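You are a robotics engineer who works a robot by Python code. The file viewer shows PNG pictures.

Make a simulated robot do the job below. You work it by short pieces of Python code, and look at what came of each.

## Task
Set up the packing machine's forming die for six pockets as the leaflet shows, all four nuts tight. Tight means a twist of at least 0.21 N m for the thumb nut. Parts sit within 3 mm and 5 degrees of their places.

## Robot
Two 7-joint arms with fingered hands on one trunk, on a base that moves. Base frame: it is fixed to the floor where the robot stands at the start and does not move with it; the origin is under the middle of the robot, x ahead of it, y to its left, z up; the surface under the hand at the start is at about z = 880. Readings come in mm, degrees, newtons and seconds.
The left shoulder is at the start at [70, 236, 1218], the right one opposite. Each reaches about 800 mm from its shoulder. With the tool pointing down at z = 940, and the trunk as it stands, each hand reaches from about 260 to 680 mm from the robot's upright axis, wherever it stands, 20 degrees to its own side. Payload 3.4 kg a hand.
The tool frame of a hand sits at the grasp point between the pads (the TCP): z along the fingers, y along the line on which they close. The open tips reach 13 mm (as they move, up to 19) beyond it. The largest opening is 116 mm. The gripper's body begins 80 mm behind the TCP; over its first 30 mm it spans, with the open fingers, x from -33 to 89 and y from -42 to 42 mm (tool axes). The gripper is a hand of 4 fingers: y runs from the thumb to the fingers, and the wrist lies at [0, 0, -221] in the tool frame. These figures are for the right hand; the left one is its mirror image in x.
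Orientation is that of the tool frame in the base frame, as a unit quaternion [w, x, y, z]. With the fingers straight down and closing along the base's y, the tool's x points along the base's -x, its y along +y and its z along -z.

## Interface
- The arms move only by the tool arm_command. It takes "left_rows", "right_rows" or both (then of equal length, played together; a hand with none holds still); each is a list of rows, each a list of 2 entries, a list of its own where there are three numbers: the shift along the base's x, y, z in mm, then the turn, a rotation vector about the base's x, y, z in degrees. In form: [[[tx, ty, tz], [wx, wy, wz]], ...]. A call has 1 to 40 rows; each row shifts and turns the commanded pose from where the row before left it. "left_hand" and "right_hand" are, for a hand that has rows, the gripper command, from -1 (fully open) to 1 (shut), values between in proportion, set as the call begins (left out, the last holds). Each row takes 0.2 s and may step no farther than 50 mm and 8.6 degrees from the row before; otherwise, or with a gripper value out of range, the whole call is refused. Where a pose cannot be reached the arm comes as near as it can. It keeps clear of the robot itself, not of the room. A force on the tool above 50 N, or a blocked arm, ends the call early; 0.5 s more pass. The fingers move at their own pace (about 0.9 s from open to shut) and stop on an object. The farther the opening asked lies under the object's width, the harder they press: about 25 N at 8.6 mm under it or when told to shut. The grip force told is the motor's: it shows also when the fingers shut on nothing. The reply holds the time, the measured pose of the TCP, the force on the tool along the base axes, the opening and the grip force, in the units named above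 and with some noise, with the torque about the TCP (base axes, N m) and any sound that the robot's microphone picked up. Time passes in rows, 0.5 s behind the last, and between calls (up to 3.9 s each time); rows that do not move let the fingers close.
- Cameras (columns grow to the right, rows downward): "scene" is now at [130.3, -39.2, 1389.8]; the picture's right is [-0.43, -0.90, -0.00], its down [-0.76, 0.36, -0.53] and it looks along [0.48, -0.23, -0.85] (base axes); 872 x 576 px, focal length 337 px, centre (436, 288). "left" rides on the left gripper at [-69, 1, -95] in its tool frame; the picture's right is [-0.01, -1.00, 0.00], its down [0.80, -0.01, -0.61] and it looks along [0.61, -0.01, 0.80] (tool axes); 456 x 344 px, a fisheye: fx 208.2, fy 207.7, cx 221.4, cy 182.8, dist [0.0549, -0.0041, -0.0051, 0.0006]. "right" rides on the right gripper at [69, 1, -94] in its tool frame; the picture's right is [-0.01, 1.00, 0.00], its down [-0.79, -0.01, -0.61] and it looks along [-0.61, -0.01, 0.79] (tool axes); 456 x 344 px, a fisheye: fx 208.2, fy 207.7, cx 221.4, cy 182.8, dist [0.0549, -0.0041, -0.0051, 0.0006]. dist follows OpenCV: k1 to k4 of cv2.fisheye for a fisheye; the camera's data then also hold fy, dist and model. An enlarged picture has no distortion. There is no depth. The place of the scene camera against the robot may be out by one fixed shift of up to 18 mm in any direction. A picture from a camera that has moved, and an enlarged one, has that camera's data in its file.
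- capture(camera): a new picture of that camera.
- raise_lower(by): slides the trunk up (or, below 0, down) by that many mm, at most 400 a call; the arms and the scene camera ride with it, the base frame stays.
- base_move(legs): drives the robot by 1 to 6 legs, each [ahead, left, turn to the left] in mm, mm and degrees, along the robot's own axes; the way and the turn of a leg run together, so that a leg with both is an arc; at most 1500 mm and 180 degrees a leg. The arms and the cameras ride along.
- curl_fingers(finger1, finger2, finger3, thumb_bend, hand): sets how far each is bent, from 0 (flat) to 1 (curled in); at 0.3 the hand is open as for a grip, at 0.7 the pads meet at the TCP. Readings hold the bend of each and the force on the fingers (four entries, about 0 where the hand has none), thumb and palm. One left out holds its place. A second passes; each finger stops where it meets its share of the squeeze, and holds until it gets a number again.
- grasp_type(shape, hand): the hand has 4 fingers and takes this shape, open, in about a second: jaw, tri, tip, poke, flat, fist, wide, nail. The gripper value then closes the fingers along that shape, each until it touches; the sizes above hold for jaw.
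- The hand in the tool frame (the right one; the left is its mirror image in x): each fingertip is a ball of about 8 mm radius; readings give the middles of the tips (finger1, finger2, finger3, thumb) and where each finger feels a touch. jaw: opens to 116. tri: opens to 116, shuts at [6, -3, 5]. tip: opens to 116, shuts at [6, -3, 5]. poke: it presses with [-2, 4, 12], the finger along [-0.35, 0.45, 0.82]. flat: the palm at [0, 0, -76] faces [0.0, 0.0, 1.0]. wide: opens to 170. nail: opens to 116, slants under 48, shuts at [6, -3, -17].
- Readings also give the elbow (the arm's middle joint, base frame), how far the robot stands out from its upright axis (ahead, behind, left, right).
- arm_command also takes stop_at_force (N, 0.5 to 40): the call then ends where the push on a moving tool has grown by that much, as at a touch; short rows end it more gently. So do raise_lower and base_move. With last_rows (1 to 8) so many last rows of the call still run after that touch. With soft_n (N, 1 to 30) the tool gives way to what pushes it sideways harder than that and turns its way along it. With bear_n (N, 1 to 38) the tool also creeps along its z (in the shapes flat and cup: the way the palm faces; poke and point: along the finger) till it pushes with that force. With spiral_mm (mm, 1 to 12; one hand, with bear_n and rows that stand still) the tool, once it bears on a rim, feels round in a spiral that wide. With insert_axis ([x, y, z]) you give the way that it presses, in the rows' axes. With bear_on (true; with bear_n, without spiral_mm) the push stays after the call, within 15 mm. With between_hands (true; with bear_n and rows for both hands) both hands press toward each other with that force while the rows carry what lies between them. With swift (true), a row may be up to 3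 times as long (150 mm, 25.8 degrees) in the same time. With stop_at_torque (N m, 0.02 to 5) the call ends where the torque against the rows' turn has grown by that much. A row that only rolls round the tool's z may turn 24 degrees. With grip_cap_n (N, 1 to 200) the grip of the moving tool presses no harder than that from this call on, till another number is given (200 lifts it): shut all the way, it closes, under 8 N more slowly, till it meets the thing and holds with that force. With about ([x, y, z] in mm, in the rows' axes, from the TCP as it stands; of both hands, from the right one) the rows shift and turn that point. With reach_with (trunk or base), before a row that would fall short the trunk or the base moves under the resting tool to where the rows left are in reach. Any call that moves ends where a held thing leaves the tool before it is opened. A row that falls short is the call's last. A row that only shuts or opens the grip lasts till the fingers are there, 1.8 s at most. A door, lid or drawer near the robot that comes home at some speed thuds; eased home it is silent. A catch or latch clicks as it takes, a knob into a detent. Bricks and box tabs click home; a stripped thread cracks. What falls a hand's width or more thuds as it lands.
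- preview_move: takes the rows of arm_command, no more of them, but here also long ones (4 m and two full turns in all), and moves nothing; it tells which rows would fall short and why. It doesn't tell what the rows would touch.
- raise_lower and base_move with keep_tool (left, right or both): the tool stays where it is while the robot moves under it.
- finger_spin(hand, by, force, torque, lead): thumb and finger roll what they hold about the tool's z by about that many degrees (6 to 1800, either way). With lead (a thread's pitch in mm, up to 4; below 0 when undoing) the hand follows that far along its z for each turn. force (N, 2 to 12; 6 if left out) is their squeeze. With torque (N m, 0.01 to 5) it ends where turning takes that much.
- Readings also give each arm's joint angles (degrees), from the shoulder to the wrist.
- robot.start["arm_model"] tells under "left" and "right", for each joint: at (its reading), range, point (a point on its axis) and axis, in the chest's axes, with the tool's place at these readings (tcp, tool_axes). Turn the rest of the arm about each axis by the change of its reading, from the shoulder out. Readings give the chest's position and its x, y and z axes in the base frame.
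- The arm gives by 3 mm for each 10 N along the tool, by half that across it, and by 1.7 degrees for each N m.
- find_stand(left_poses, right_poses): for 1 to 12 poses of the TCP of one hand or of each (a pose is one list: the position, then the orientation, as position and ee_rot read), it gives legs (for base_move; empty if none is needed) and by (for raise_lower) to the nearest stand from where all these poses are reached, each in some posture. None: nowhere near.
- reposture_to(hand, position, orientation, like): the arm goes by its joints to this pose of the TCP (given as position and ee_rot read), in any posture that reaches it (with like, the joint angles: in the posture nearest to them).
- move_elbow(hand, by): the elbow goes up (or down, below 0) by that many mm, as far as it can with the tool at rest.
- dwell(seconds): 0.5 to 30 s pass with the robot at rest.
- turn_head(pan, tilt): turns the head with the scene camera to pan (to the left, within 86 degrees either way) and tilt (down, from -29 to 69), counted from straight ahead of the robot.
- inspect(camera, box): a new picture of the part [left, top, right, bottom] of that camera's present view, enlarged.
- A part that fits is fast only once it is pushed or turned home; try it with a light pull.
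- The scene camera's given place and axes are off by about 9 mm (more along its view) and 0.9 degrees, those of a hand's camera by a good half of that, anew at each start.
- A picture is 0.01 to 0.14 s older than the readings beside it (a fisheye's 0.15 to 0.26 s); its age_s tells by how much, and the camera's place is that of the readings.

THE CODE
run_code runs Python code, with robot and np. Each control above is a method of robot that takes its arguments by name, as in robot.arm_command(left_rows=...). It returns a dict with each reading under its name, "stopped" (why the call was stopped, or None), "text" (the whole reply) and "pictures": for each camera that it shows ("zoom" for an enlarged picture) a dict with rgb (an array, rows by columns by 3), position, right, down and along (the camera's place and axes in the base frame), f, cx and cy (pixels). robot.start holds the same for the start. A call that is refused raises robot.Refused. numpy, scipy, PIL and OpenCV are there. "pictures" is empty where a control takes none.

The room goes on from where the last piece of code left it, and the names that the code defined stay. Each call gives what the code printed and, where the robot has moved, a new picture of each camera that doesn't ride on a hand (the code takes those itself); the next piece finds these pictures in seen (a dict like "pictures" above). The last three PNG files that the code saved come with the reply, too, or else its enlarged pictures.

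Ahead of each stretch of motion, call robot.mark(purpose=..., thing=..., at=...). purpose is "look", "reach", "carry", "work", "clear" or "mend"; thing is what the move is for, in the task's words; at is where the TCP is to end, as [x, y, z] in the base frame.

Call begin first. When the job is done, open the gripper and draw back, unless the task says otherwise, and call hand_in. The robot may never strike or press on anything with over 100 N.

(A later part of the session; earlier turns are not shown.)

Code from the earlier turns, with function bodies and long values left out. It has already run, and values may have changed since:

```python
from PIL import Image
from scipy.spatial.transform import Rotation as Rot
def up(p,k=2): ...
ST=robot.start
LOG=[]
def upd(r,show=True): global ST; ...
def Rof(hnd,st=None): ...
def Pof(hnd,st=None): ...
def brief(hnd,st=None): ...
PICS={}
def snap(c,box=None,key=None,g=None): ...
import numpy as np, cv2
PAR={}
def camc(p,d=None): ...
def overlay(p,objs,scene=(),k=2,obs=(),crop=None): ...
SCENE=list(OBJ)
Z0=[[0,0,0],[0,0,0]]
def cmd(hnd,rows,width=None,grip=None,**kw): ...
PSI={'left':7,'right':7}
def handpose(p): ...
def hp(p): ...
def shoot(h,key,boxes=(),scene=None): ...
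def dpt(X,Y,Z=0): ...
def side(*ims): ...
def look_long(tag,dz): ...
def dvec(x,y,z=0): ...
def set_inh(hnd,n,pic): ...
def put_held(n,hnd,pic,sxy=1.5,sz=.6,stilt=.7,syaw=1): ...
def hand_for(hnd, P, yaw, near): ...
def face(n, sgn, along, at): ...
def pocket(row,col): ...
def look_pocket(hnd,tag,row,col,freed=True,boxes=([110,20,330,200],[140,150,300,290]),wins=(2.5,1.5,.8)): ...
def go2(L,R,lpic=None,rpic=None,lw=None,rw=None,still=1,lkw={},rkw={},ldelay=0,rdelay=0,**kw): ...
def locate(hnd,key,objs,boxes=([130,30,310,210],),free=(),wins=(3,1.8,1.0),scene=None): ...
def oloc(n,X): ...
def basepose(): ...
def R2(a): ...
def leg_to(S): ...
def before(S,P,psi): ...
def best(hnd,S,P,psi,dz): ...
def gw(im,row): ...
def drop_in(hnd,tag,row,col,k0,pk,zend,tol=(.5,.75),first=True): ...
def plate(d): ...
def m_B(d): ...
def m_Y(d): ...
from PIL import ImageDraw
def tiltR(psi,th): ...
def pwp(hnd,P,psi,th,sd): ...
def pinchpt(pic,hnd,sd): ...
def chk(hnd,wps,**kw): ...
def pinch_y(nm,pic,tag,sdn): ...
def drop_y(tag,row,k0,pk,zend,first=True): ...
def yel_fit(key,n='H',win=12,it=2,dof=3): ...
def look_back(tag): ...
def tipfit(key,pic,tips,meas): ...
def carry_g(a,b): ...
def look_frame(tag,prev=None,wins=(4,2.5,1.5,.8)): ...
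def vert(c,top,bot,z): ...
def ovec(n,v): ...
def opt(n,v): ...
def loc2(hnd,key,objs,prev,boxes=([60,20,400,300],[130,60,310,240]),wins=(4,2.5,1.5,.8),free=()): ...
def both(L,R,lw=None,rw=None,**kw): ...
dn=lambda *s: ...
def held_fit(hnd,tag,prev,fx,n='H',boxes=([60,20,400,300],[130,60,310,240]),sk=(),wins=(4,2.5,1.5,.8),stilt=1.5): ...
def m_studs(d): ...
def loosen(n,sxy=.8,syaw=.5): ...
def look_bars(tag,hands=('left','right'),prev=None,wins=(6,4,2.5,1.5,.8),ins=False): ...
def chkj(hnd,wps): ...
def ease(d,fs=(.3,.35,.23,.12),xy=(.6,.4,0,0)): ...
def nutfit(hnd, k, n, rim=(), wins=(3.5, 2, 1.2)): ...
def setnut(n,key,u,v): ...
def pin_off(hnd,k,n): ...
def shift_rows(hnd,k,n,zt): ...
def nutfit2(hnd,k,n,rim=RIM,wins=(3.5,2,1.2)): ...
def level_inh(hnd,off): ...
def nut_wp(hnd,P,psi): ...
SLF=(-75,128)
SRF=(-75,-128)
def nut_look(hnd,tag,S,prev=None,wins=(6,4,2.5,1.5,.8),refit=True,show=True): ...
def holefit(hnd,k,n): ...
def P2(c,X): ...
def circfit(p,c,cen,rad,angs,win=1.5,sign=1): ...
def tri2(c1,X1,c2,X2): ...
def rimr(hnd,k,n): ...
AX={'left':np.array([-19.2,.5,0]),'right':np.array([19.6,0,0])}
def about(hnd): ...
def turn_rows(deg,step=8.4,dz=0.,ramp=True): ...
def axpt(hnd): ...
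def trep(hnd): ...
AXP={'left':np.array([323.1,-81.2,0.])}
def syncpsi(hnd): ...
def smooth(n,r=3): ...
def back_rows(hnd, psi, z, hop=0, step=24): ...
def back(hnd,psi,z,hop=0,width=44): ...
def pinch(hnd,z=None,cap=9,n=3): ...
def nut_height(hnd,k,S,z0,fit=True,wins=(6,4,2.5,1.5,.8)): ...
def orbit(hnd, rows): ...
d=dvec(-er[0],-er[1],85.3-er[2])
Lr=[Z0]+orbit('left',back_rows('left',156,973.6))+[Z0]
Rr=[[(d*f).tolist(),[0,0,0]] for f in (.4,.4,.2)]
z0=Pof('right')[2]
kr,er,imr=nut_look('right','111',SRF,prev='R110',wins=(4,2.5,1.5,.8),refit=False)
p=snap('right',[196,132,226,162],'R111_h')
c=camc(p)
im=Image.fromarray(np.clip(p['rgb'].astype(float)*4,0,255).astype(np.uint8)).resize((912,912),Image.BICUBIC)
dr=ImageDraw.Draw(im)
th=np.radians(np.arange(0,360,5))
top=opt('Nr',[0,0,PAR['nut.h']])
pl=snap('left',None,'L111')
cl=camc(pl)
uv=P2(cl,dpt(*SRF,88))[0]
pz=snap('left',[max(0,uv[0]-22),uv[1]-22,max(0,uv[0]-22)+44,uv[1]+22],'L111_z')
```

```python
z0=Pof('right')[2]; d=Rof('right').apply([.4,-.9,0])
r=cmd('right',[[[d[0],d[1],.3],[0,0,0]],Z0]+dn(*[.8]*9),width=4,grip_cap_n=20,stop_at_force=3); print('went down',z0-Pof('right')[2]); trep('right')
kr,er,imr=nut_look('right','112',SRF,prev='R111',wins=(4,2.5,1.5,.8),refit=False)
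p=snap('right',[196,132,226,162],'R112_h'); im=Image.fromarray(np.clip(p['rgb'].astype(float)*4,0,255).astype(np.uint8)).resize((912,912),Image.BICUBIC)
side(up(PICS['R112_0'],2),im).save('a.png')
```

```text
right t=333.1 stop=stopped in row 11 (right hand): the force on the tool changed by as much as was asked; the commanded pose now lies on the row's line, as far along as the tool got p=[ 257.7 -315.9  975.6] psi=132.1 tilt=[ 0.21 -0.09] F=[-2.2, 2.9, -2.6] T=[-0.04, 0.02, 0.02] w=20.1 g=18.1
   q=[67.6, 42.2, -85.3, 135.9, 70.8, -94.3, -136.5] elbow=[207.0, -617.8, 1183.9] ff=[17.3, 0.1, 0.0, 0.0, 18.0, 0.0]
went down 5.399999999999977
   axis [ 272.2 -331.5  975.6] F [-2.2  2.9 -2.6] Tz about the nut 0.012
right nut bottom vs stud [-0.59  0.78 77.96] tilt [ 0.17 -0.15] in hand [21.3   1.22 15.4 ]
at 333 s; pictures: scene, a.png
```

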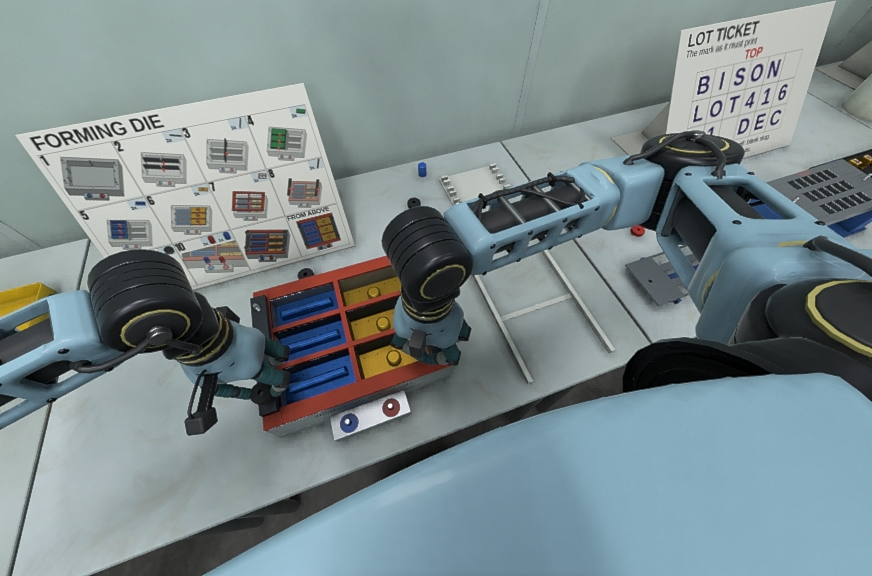

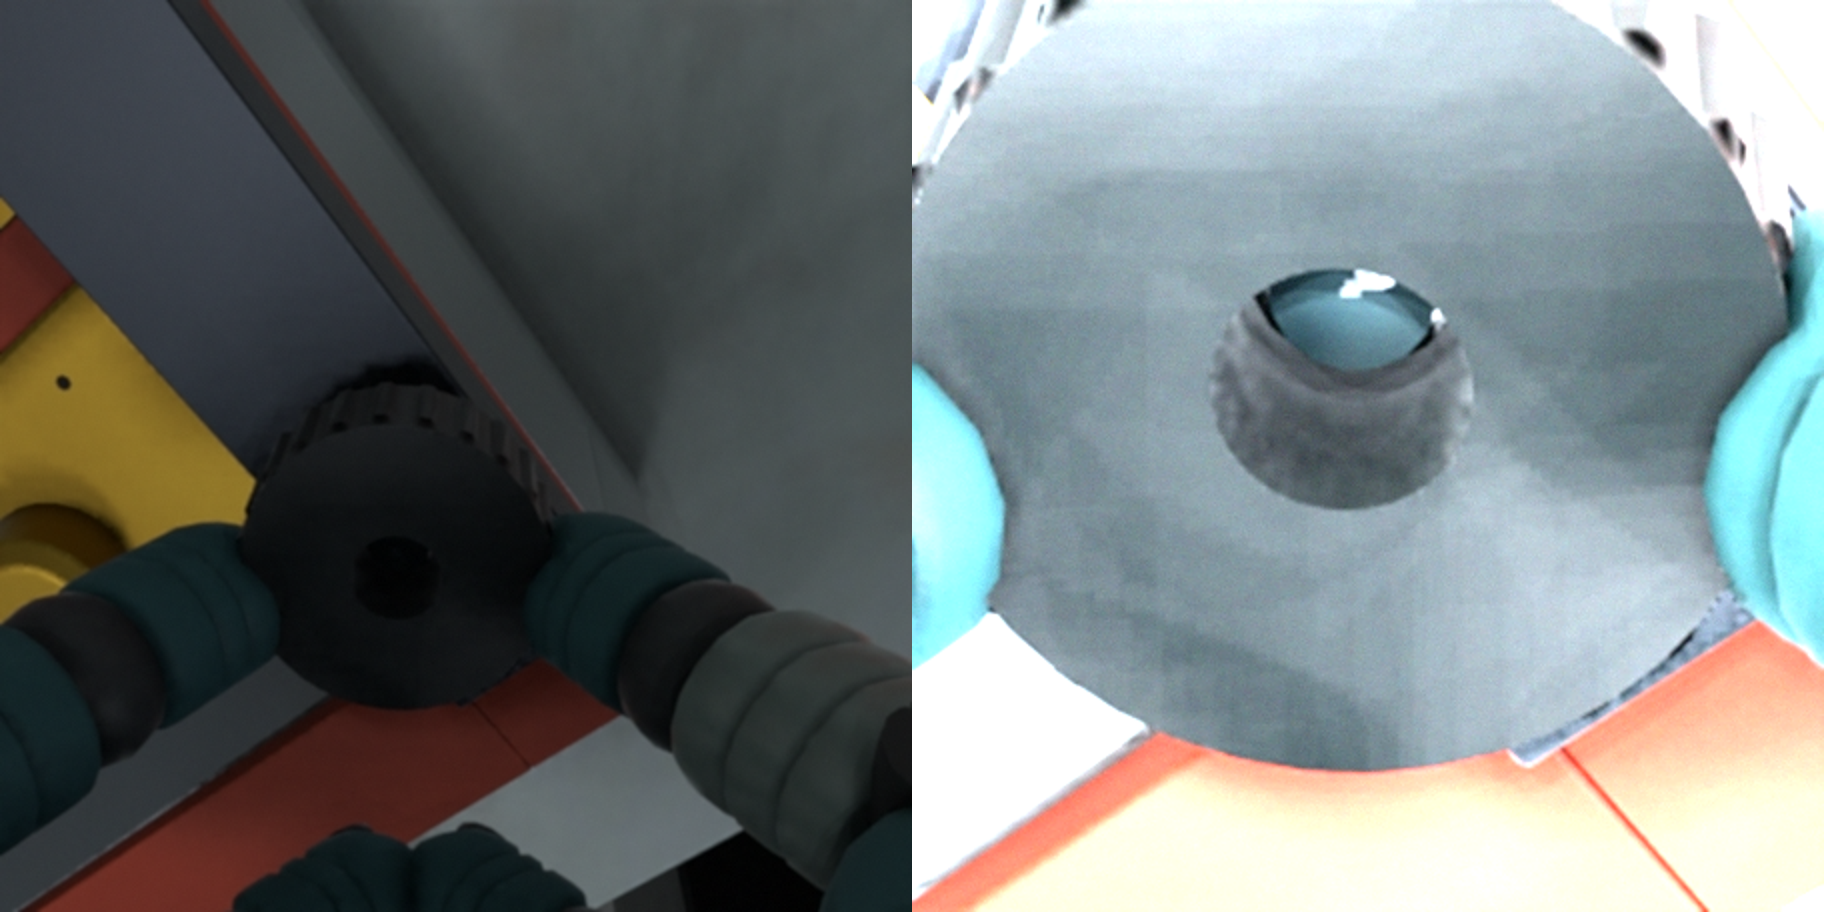

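```python
AX['right']=np.array([21.9,-.3,0]); PITCH=1.25; PSI['right']=132; syncpsi('right')
def run_rows(hnd,psi,step=16,shift=(0,0,0),n=None):
    deg=psi-syncpsi(hnd); n=n or int(np.ceil(abs(deg)/step))+3; w=smooth(n); c=np.zeros(n); c[:2]=.5
    return orbit(hnd,[[np.array(shift)*c[i]+[0,0,deg*w[i]*PITCH/360],[0,0,deg*w[i]]] for i in range(n)])
def after(hnd,psi0):
    # unwrapped heading from joint 7
    j7=ST[hnd+'_joint angles'][6]; PSI[hnd]=psi0(j7); return syncpsi(hnd)
Lr=run_rows('left',-154,n=23); Rr=run_rows('right',-164,shift=(-.3,.4,-.7),n=23)
t=robot.preview_move(left_rows=Lr,right_rows=Rr)['text']; print(t.split('\n')[0][:200])
if 'fall short' not in t:
    r=both(Lr+[Z0],Rr+[Z0],swift=True,stop_at_torque=.2,grip_cap_n=10)
    after('left',lambda j:j); after('right',lambda j:-j); print(PSI); trep('left'); trep('right')
    ks=shoot('left','L113',[[150,60,290,200]]); ks=shoot('right','R113',[[150,60,290,200]])
    nut_height('left','L113',SLF,89.5); nut_height('right','R113',SRF,91)
    side(overlay(PICS['L113_0'],['Nl','barL'],SCENE+['Nl']),overlay(PICS['R113_0'],['Nr','barR'],SCENE+['Nr'])).save('a.png')
```

```text
every row is in reach
left t=338.3 stop=None p=[339.5 -72.1 971.6] psi=-153.9 tilt=[0.11 0.03] F=[0.3, 0.6, 0.9] T=[0.0, 0.02, 0.03] w=20.4 g=10.4
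   q=[87.2, 54.4, -101.7, 130.5, -100.5, 80.5, -160.0] elbow=[278.1, 224.0, 1247.1] ff=[8.9, 0.0, 0.0, 0.0, 9.6, 0.0]
right t=338.3 stop=None p=[ 249.4 -339.5  973.4] psi=-164.0 tilt=[0.18 0.37] F=[-5.4, -0.3, 1.8] T=[0.02, -0.01, 0.04] w=19.5 g=9.8
   q=[47.8, 44.9, -67.2, 138.8, 64.2, -104.9, 151.6] elbow=[160.6, -624.0, 1128.7] ff=[9.9, 0.1, 0.0, 0.0, 11.7, 0.0]
{'left': np.float64(-153.8733253318165), 'right': np.float64(-164.01537214103112)}
   axis [322.5 -81.  971.6] F [0.3 0.6 0.9] Tz about the nut 0.038
   axis [ 270.4 -333.2  973.3] F [-5.4 -0.3  1.8] Tz about the nut 0.012
L113 nut top Z 89.70 (side -0.0) hand Z 92.49
R113 nut top Z 91.40 (side -0.0) hand Z 94.25
at 338 s; pictures: scene, a.png
```

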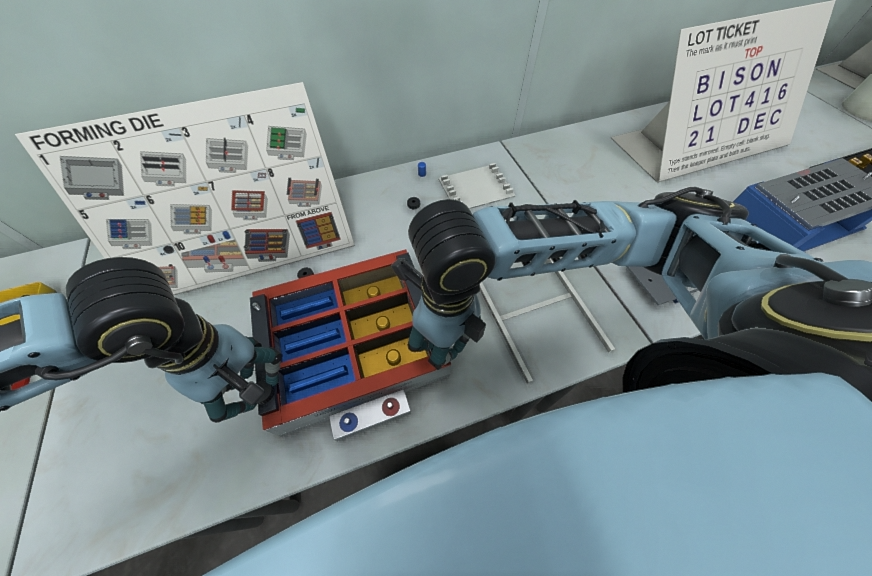

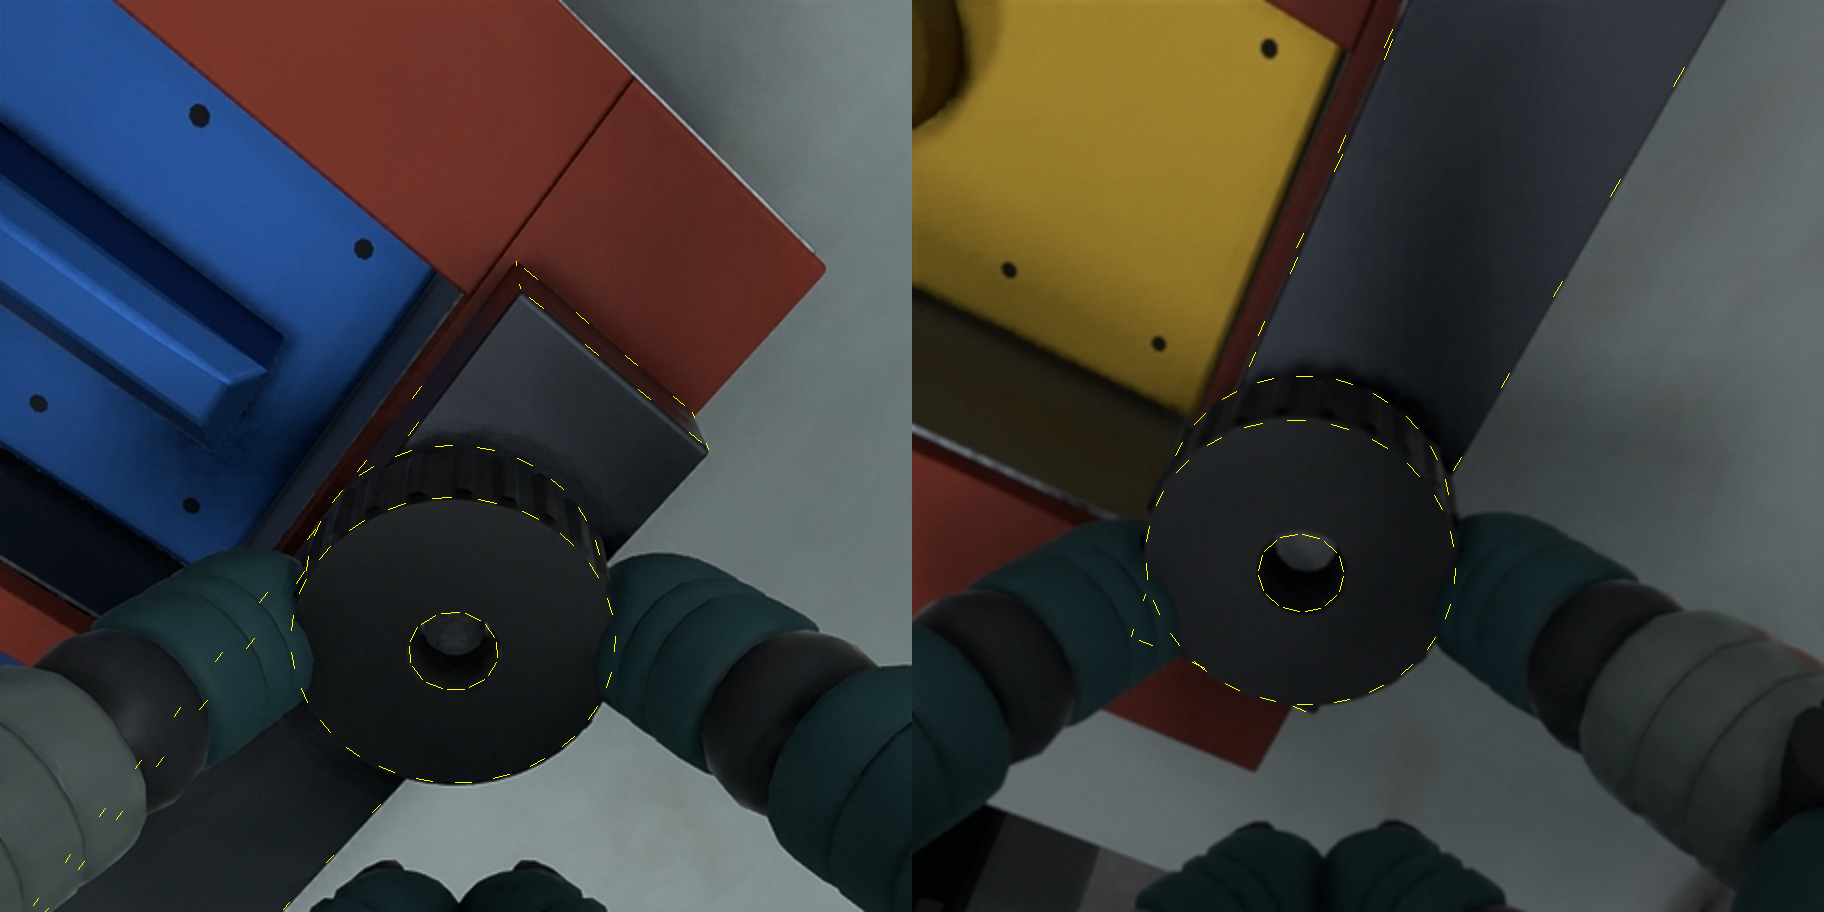

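```python
import inspect
AXP['right']=np.array([270.5,-332.5,0]); AX['right']=np.array([19.4,0.,0])
robot.mark(purpose='work',thing='thumb nuts',at=[323,-81,971])
def ret2(zl,zr,pl=156,pr=156):
    L=[Z0]+orbit('left',back_rows('left',pl,zl))+[Z0]; R=[Z0]+orbit('right',back_rows('right',pr,zr))+[Z0]
    r=both(L,R,lw=44,rw=44,swift=True); after('left',lambda j:j); after('right',lambda j:-j); trep('left'); trep('right'); return r
ret2(971.5,973.2)
print(PSI)
```

```text
left t=343.7 stop=None p=[342.6 -90.  970.6] psi=156.1 tilt=[-0.09  0.14] F=[-0.7, 0.2, -0.6] T=[0.02, 0.02, 0.02] w=44.5 g=0.1
   q=[69.1, 51.1, -83.1, 128.7, -106.1, 90.6, 149.5] elbow=[278.5, 213.2, 1197.4] ff=[0.0, 0.0, 0.0, 0.1, 0.0, 0.0]
right t=343.7 stop=None p=[ 256.3 -323.8  971.7] psi=155.9 tilt=[ 0.49 -0.46] F=[0.0, 1.1, -0.1] T=[-0.01, -0.03, 0.0] w=44.5 g=0.0
   q=[77.4, 44.3, -94.3, 137.1, 73.8, -87.4, -159.2] elbow=[211.2, -625.7, 1216.8] ff=[0.1, 0.0, 0.0, 0.1, 0.0, 0.0]
   axis [324.8 -82.7 970.6] F [-0.7  0.2 -0.6] Tz about the nut 0.018
   axis [ 274.  -331.7  971.8] F [ 0.   1.1 -0.1] Tz about the nut -0.019
{'left': np.float64(156.0987054663077), 'right': np.float64(155.87450794087246)}
at 344 s; pictures: scene
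```

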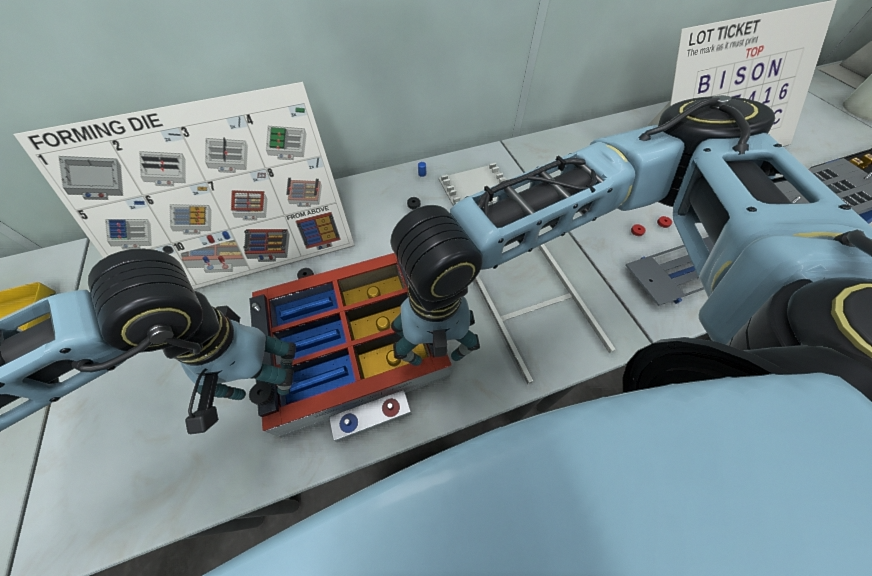

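```python
r=robot.capture(camera='right'); print([k for k in r.keys()])
upd(r) if 'left_position' in r or any(k.startswith('left') for k in r) else None
brief('left'); brief('right'); trep('left'); trep('right')
from PIL import Image
a=r['pictures']['right']['rgb']; b=robot.capture(camera='left')['pictures']['left']['rgb']
Image.fromarray(np.hstack([b,a])).resize((1824,688)).save('/tmp/a.png')
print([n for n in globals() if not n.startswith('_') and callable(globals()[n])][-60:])
```

```text
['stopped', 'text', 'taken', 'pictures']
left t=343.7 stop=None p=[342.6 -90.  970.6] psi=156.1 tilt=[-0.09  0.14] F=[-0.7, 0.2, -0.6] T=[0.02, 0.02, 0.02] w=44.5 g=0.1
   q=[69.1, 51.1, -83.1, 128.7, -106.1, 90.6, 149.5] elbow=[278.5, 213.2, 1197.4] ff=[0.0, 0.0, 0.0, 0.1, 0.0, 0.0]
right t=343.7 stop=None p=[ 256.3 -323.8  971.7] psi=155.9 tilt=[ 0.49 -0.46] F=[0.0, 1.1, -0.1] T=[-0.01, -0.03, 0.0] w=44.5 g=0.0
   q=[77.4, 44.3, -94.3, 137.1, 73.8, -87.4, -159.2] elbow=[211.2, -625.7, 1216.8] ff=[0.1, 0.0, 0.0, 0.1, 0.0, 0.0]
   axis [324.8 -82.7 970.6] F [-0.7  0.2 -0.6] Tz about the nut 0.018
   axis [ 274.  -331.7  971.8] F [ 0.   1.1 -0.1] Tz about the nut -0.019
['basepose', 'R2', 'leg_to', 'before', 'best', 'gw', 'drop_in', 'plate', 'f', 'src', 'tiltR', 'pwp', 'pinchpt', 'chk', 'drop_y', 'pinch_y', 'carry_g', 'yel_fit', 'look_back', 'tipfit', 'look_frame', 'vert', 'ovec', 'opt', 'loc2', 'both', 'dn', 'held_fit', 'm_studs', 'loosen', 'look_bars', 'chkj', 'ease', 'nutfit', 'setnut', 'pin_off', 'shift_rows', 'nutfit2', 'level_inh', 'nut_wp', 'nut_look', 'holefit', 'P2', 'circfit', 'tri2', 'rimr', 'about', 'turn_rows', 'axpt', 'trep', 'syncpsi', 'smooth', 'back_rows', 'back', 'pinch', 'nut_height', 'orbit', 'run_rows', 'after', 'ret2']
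at 344 s; pictures: a.png
```

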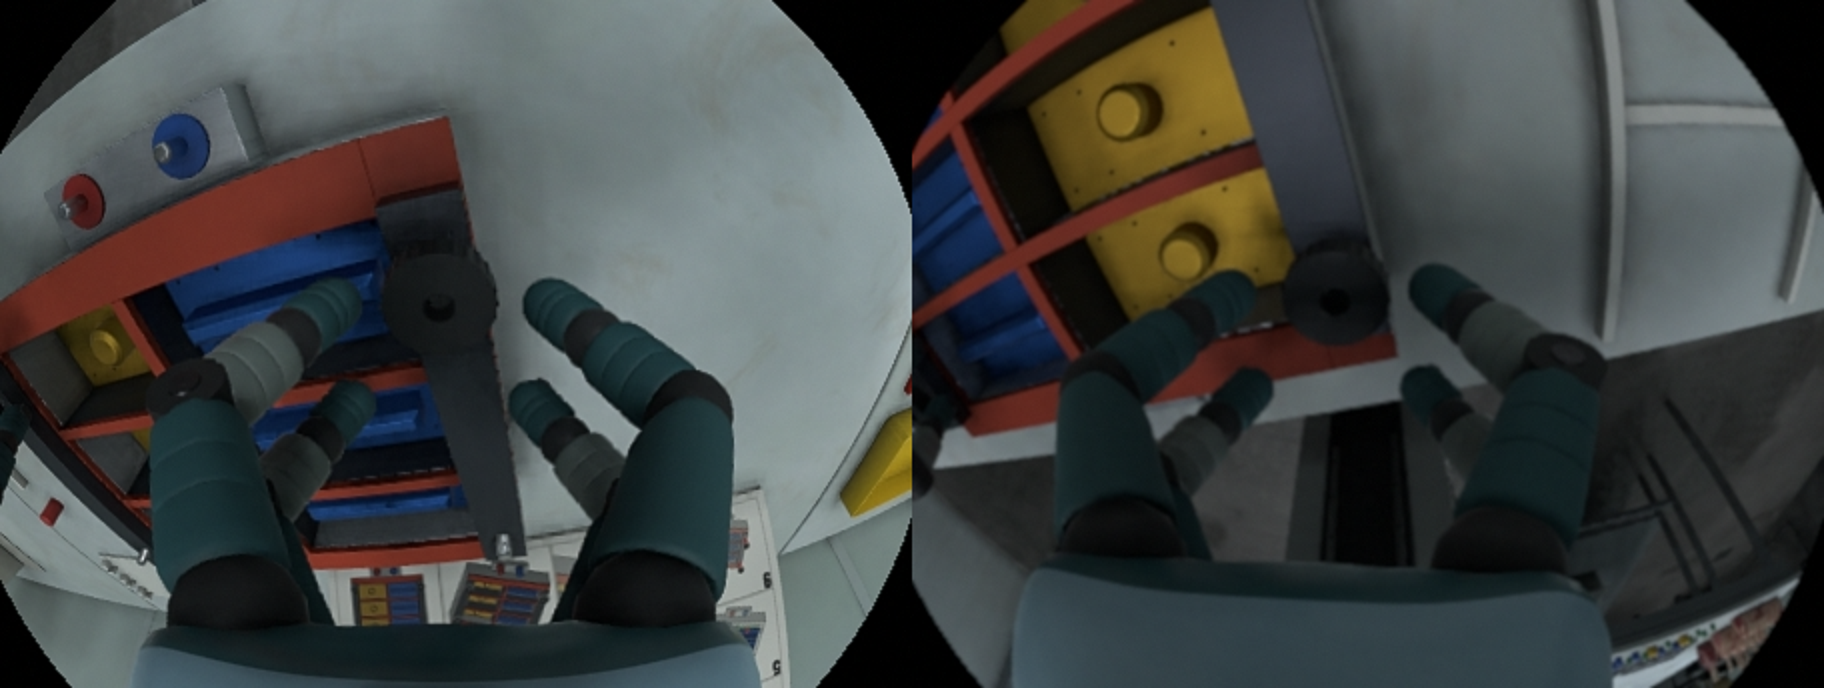

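```python
TAG=[113]; LAST={'left':'L113','right':'R113'}
def nmeas(hnd,S,z0,new=True):
    if new: TAG[0]+=1
    k=hnd[0].upper()+str(TAG[0]); ks=shoot(hnd,k,[[150,60,290,200],[60,20,400,300],[110,10,340,220]])
    carry_g(LAST[hnd],k); LAST[hnd]=k
    z=nut_height(hnd,k,S,z0)
    X,Rh=handpose(PICS[k]); s=dpt(S[0],S[1],z); loc=Rh.inv().apply(s-X)
    # stud axis in the readings' frame
    A=Pof(hnd)+Rof(hnd).apply(loc)
    print('   nut top in hand',loc.round(2),' axis in readings',A.round(1),'AXP',AXP[hnd][:2],'tilt est',hp(PICS[k])[4:].round(2))
    return k,z,A
kl,zl,Al=nmeas('left',SLF,89.7); kr,zr,Ar=nmeas('right',SRF,91.4,new=False)
```

```text
L114 nut top Z 89.20 (side -0.0) hand Z 91.24
   nut top in hand [-21.05   0.87   2.09]  axis in readings [323.  -82.3 968.5] AXP [323.1 -81.4] tilt est [-0.24  0.23]
R114 nut top Z 91.10 (side -0.0) hand Z 92.65
   nut top in hand [17.49  2.49  1.56]  axis in readings [ 271.3 -333.2  970.2] AXP [ 270.5 -332.5] tilt est [ 0.41 -0.28]
at 344 s; pictures: 1040_zoom.png, 1041_zoom.png, 1042_zoom.png
```

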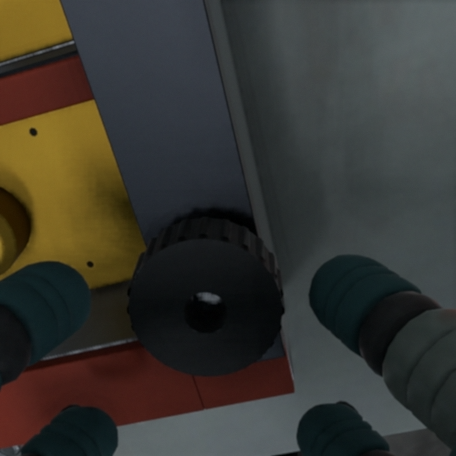

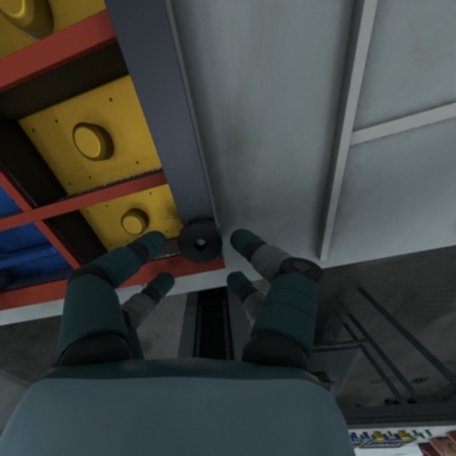

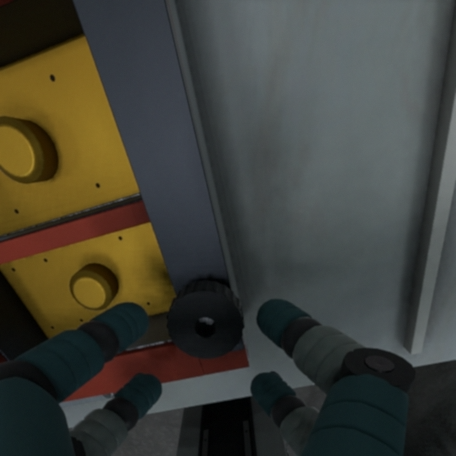

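```python
AXP['right']=np.array([271.3,-332.,0]); AXP['left']=np.array([323.2,-81.7,0])
def pin2(zl,zr,cap=10,lw=12,rw=4):
    rows={}
    for h,z in (('left',zl),('right',zr)):
        e=AXP[h]-axpt(h); e[2]=z-axpt(h)[2]
        if np.hypot(*e[:2])<.6: e[:2]=0
        if abs(e[2])<.5: e[2]=0
        rows[h]=[[(e*.9).tolist(),[0,0,0]]]+[Z0]*2
    r=both(rows['left'],rows['right'],lw=lw,rw=rw,grip_cap_n=cap); trep('left'); trep('right'); return r
def run2(pl=-154,pr=-164,tq=.2,n=23):
    r=both(run_rows('left',pl,n=n),run_rows('right',pr,n=n),swift=True,stop_at_torque=tq)
    after('left',lambda j:j); after('right',lambda j:-j); trep('left'); trep('right'); print(PSI); return r
pin2(972,973.4)
```

```text
left t=344.8 stop=None p=[341.  -89.4 971.4] psi=156.0 tilt=[-0.09  0.14] F=[1.5, 1.2, 0.1] T=[-0.04, -0.04, 0.03] w=22.5 g=9.8
   q=[69.1, 51.3, -83.0, 129.1, -106.0, 90.7, 149.6] elbow=[278.1, 212.8, 1197.5] ff=[8.9, 0.1, 0.0, 0.0, 9.1, 0.1]
right t=344.8 stop=None p=[ 253.7 -325.5  974. ] psi=155.8 tilt=[ 0.49 -0.46] F=[-0.8, -0.7, -0.3] T=[-0.02, -0.02, -0.03] w=25.8 g=0.1
   q=[77.5, 44.6, -94.1, 137.6, 74.0, -87.6, -158.9] elbow=[204.1, -627.6, 1216.0] ff=[0.6, 0.1, 0.1, 0.1, 0.2, 0.0]
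   axis [323.3 -82.  971.4] F [-0.11  0.14 -0.13] Tz about the nut 0.032
   axis [ 271.4 -333.5  974.1] F [-0.14  0.01  0.09] Tz about the nut -0.029
at 345 s; pictures: scene
```

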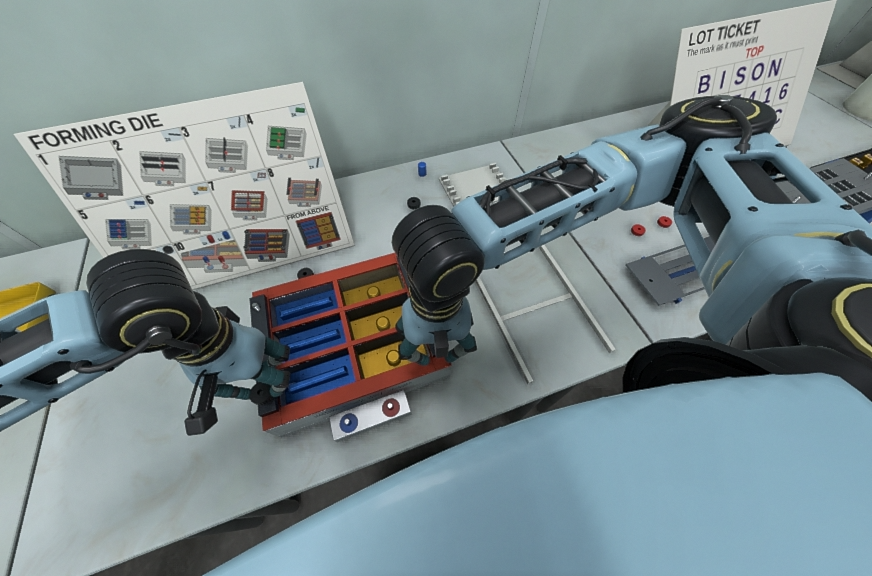

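```python
r=robot.inspect(camera='right',box=[130,60,310,240]); print(r['text'][:1500])
print([ (l['clock'],l['right_width'],l['right_gripper_force'],l['right_finger forces']) for l in LOG[-12:] if 'right_width' in l])
```

```text
2.14 times; it has an f, cx and cy of its own
[(293.1, 20.7, 8.3, [8.0, 0.0, 0.0, 0.1, 7.8, 0.1]), (297.9, 21.1, 8.3, [7.9, 0.1, 0.1, 0.0, 8.1, 0.0]), (311.2, 21.0, 8.1, [8.1, 0.1, 0.0, 0.0, 7.9, 0.0]), (314.7, 21.0, 8.2, [8.0, 0.1, 0.0, 0.0, 7.8, 0.0]), (315.9, 20.9, 8.0, [8.1, 0.0, 0.0, 0.1, 8.1, 0.0]), (324.2, 20.9, 7.8, [8.1, 0.0, 0.0, 0.0, 8.0, 0.0]), (328.1, 20.9, 8.0, [8.0, 0.0, 0.0, 0.0, 7.9, 0.0]), (330.4, 21.8, 5.3, [5.4, 0.0, 0.0, 0.0, 5.6, 0.0]), (333.1, 20.1, 18.1, [17.3, 0.1, 0.0, 0.0, 18.0, 0.0]), (338.3, 19.5, 9.8, [9.9, 0.1, 0.0, 0.0, 11.7, 0.0]), (343.7, 44.5, 0.0, [0.1, 0.0, 0.0, 0.1, 0.0, 0.0]), (344.8, 25.8, 0.1, [0.6, 0.1, 0.1, 0.1, 0.2, 0.0])]
at 345 s; pictures: 1045_zoom.png
```

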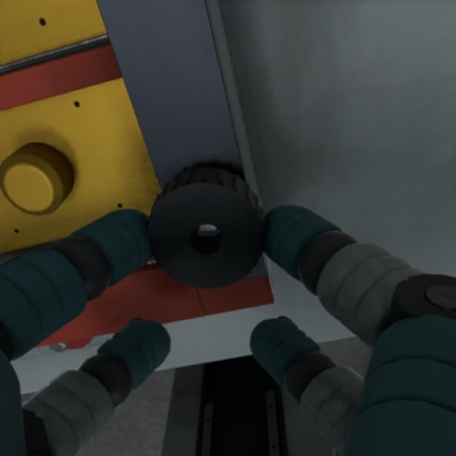

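```python
def run2(pl=-154,pr=-164,tq=.2,n=23,pre=0):
    r=both([Z0]*pre+run_rows('left',pl,n=n),[Z0]*pre+run_rows('right',pr,n=n),swift=True,stop_at_torque=tq)
    after('left',lambda j:j); after('right',lambda j:-j); trep('left'); trep('right'); print(PSI); return r
r=run2(pre=2)
```

```text
left t=351.1 stop=None p=[340.3 -73.1 970.1] psi=-154.1 tilt=[0.09 0.14] F=[0.1, -1.7, 0.2] T=[-0.03, 0.01, 0.08] w=21.2 g=9.9
   q=[84.8, 54.7, -100.0, 130.3, -101.6, 81.2, -160.4] elbow=[275.8, 221.8, 1244.0] ff=[10.6, 0.0, 0.0, 0.1, 8.8, 0.0]
right t=351.1 stop=None p=[ 250.  -337.7  971.2] psi=-164.3 tilt=[0.44 0.18] F=[-2.5, -1.4, 0.9] T=[-0.03, 0.01, 0.04] w=19.7 g=10.2
   q=[46.7, 44.5, -67.1, 138.5, 62.8, -104.8, 151.6] elbow=[159.1, -620.9, 1128.0] ff=[8.5, 0.0, 0.1, 0.0, 9.4, 0.0]
   axis [323.2 -81.9 970.1] F [ 0.1 -1.7  0.2] Tz about the nut 0.050
   axis [ 268.7 -332.4  971.2] F [-2.5 -1.4  0.9] Tz about the nut 0.053
{'left': np.float64(-154.096705772356), 'right': np.float64(-164.25815900061997)}
at 351 s; pictures: scene
```

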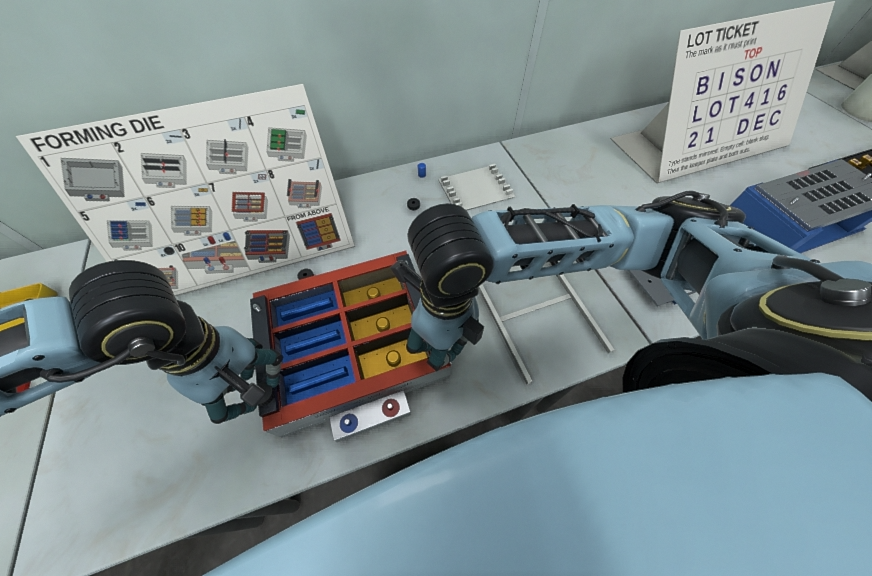

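```python
def ret2(zl,zr,pl=156,pr=156,rsh=(0,0)):
    keep=AXP['right'].copy(); AXP['right']=axpt('right')*[1,1,0]+[rsh[0],rsh[1],0]
    L=[Z0]+orbit('left',back_rows('left',pl,zl))+[Z0]; R=[Z0]+orbit('right',back_rows('right',pr,zr))+[Z0]
    AXP['right']=keep
    r=both(L,R,lw=44,rw=44,swift=True); after('left',lambda j:j); after('right',lambda j:-j); trep('left'); trep('right'); return r
ret2(971.2,973.2,rsh=(0,.8))
kl,zl,Al=nmeas('left',SLF,88.2); kr,zr,Ar=nmeas('right',SRF,90,new=False)
```

```text
left t=356.3 stop=None p=[340.1 -87.7 971.1] psi=156.0 tilt=[-0.2   0.16] F=[0.5, 0.4, 0.3] T=[0.02, 0.01, -0.01] w=44.3 g=0.1
   q=[70.4, 51.5, -84.4, 129.1, -105.5, 89.9, 149.6] elbow=[276.9, 211.9, 1197.7] ff=[0.2, 0.0, 0.0, 0.0, 0.1, 0.0]
right t=356.3 stop=None p=[ 253.1 -323.3  973.9] psi=156.5 tilt=[ 0.31 -0.18] F=[0.8, 0.0, 0.5] T=[0.02, -0.01, 0.03] w=44.6 g=0.1
   q=[77.6, 44.2, -94.3, 137.6, 74.2, -87.6, -159.1] elbow=[207.8, -625.0, 1217.3] ff=[0.1, 0.1, 0.0, 0.0, 0.0, 0.1]
   axis [322.4 -80.3 971.1] F [0.5 0.4 0.3] Tz about the nut 0.001
   axis [ 270.9 -331.   973.9] F [0.8 0.  0.5] Tz about the nut 0.024
L115 nut top Z 88.20 (side 0.2) hand Z 91.47
   nut top in hand [-19.05   1.53   3.37]  axis in readings [322.1 -81.4 967.8] AXP [323.2 -81.7] tilt est [-0.18  0.37]
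R115 nut top Z 90.20 (side -0.0) hand Z 93.90
   nut top in hand [21.33  1.23  3.67]  axis in readings [ 272.2 -332.9  970.2] AXP [ 271.3 -332. ] tilt est [ 0.27 -0.05]
at 356 s; pictures: scene, 1054_zoom.png, 1055_zoom.png, 1056_zoom.png
```

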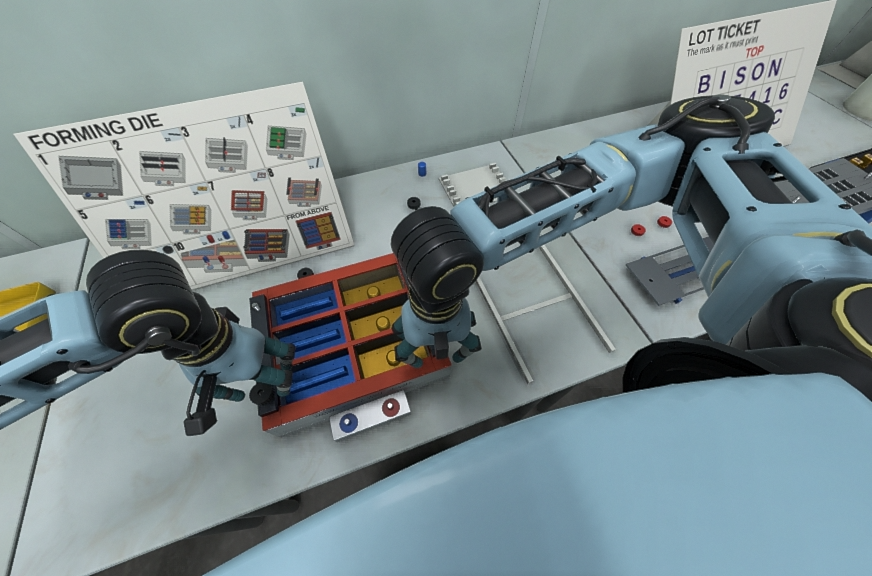

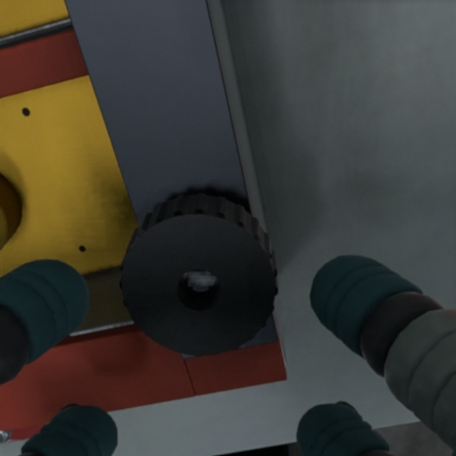

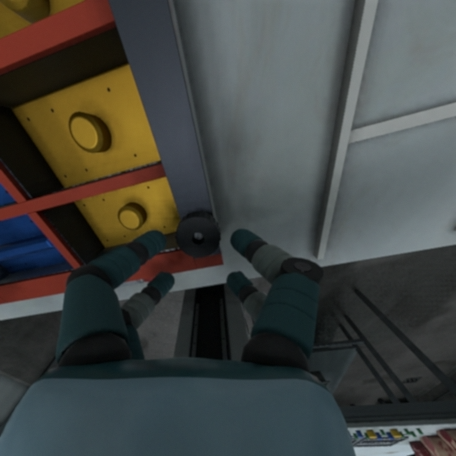

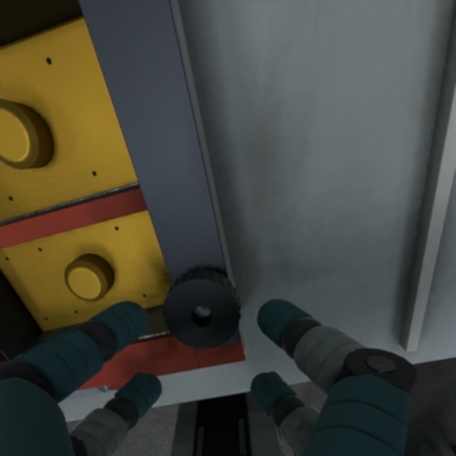

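```python
AXP['right']=np.array([271.8,-332.,0]); AXP['left']=np.array([322.8,-81.4,0])
pin2(971.1,973.9)
r=run2(pre=1,tq=.16)
```

```text
left t=358.4 stop=None p=[340.  -89.2 971.8] psi=156.0 tilt=[-0.2   0.16] F=[-1.8, 1.6, -2.3] T=[-0.05, -0.05, 0.02] w=21.1 g=9.6
   q=[70.4, 51.3, -84.3, 128.9, -105.4, 90.0, 149.7] elbow=[277.6, 208.1, 1202.5] ff=[9.1, 0.0, 0.0, 0.1, 10.2, 0.0]
right t=358.4 stop=None p=[ 253.1 -323.2  973.4] psi=156.3 tilt=[ 0.2  -0.16] F=[-0.8, -0.7, -0.7] T=[0.01, 0.01, -0.02] w=19.6 g=9.0
   q=[77.7, 44.4, -94.3, 137.6, 74.3, -87.6, -159.3] elbow=[205.1, -626.4, 1214.6] ff=[7.6, 0.0, 0.0, 0.1, 6.2, 0.1]
   axis [322.3 -81.8 971.8] F [-1.19  0.73 -0.44] Tz about the nut 0.024
   axis [ 270.9 -331.   973.4] F [-0.3  -0.14  0.05] Tz about the nut -0.015
left t=363.9 stop=None p=[339.7 -74.2 970.6] psi=-154.1 tilt=[ 0.14 -0.09] F=[-0.4, 1.7, -0.8] T=[0.0, -0.04, -0.02] w=21.0 g=10.2
   q=[87.6, 54.2, -102.3, 130.5, -100.7, 80.2, -159.8] elbow=[280.8, 222.2, 1248.9] ff=[9.2, 0.1, 0.0, 0.1, 11.5, 0.1]
right t=363.9 stop=None p=[ 252.8 -337.8  971.4] psi=-164.3 tilt=[0.32 0.16] F=[-3.4, -0.8, 2.4] T=[-0.01, 0.02, 0.01] w=19.4 g=10.4
   q=[48.0, 44.9, -67.7, 138.6, 63.8, -104.4, 151.8] elbow=[159.4, -627.0, 1128.7] ff=[9.3, 0.1, 0.0, 0.0, 9.6, 0.0]
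   axis [322.6 -83.  970.6] F [-0.4  1.7 -0.8] Tz about the nut 0.013
   axis [ 271.5 -332.5  971.4] F [-3.4 -0.8  2.4] Tz about the nut 0.007
{'left': np.float64(-154.096705772356), 'right': np.float64(-164.25815900061997)}
at 364 s; pictures: scene
```

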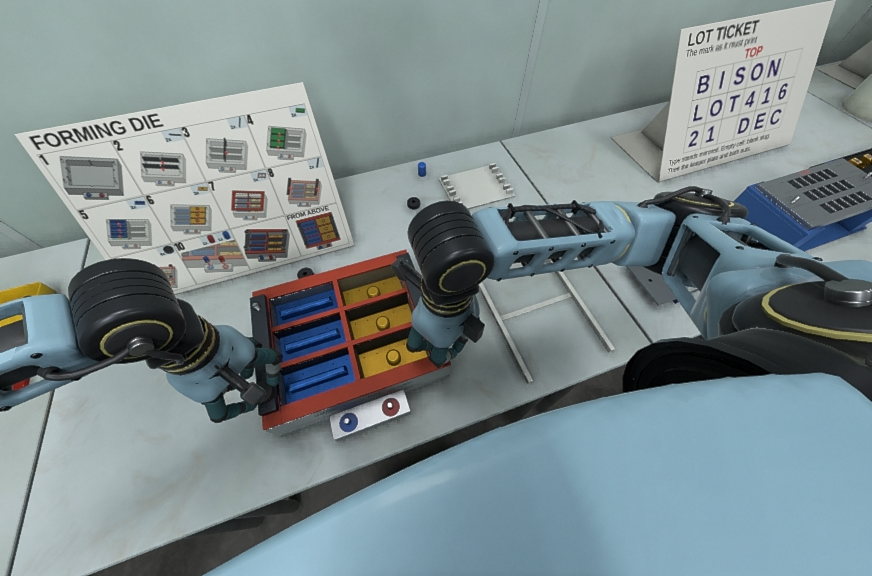

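```python
ret2(970.4,971.8,rsh=(-.5,.3))
kl,zl,Al=nmeas('left',SLF,87.3); kr,zr,Ar=nmeas('right',SRF,89,new=False)
```

```text
left t=369.2 stop=None p=[340.8 -86.5 971.1] psi=156.0 tilt=[ 0.22 -0.05] F=[0.4, 0.1, 0.1] T=[0.01, 0.02, -0.02] w=43.9 g=0.1
   q=[70.3, 51.6, -84.5, 129.1, -105.8, 90.2, 149.8] elbow=[279.5, 209.8, 1203.2] ff=[0.1, 0.0, 0.0, 0.0, 0.1, 0.0]
right t=369.2 stop=None p=[ 253.2 -323.5  971.5] psi=156.6 tilt=[ 0.31 -0.18] F=[0.3, 0.1, 0.3] T=[-0.02, -0.02, -0.02] w=44.3 g=0.1
   q=[76.8, 44.3, -94.0, 137.5, 73.5, -87.8, -159.6] elbow=[206.7, -625.3, 1210.7] ff=[0.0, 0.0, 0.0, 0.0, 0.0, 0.0]
   axis [323.1 -79.1 971.1] F [0.4 0.1 0.1] Tz about the nut -0.015
   axis [ 271.  -331.2  971.5] F [0.3 0.1 0.3] Tz about the nut -0.024
L116 nut top Z 87.20 (side -0.0) hand Z 91.96
   nut top in hand [-18.93   2.78   4.82]  axis in readings [322.4 -81.3 966.3] AXP [322.8 -81.4] tilt est [0.12 0.15]
R116 nut top Z 88.90 (side -0.2) hand Z 92.60
   nut top in hand [20.31  1.7   3.68]  axis in readings [ 271.2 -333.1  967.8] AXP [ 271.8 -332. ] tilt est [ 0.33 -0.1 ]
at 369 s; pictures: scene, 1067_zoom.png, 1068_zoom.png, 1069_zoom.png
```

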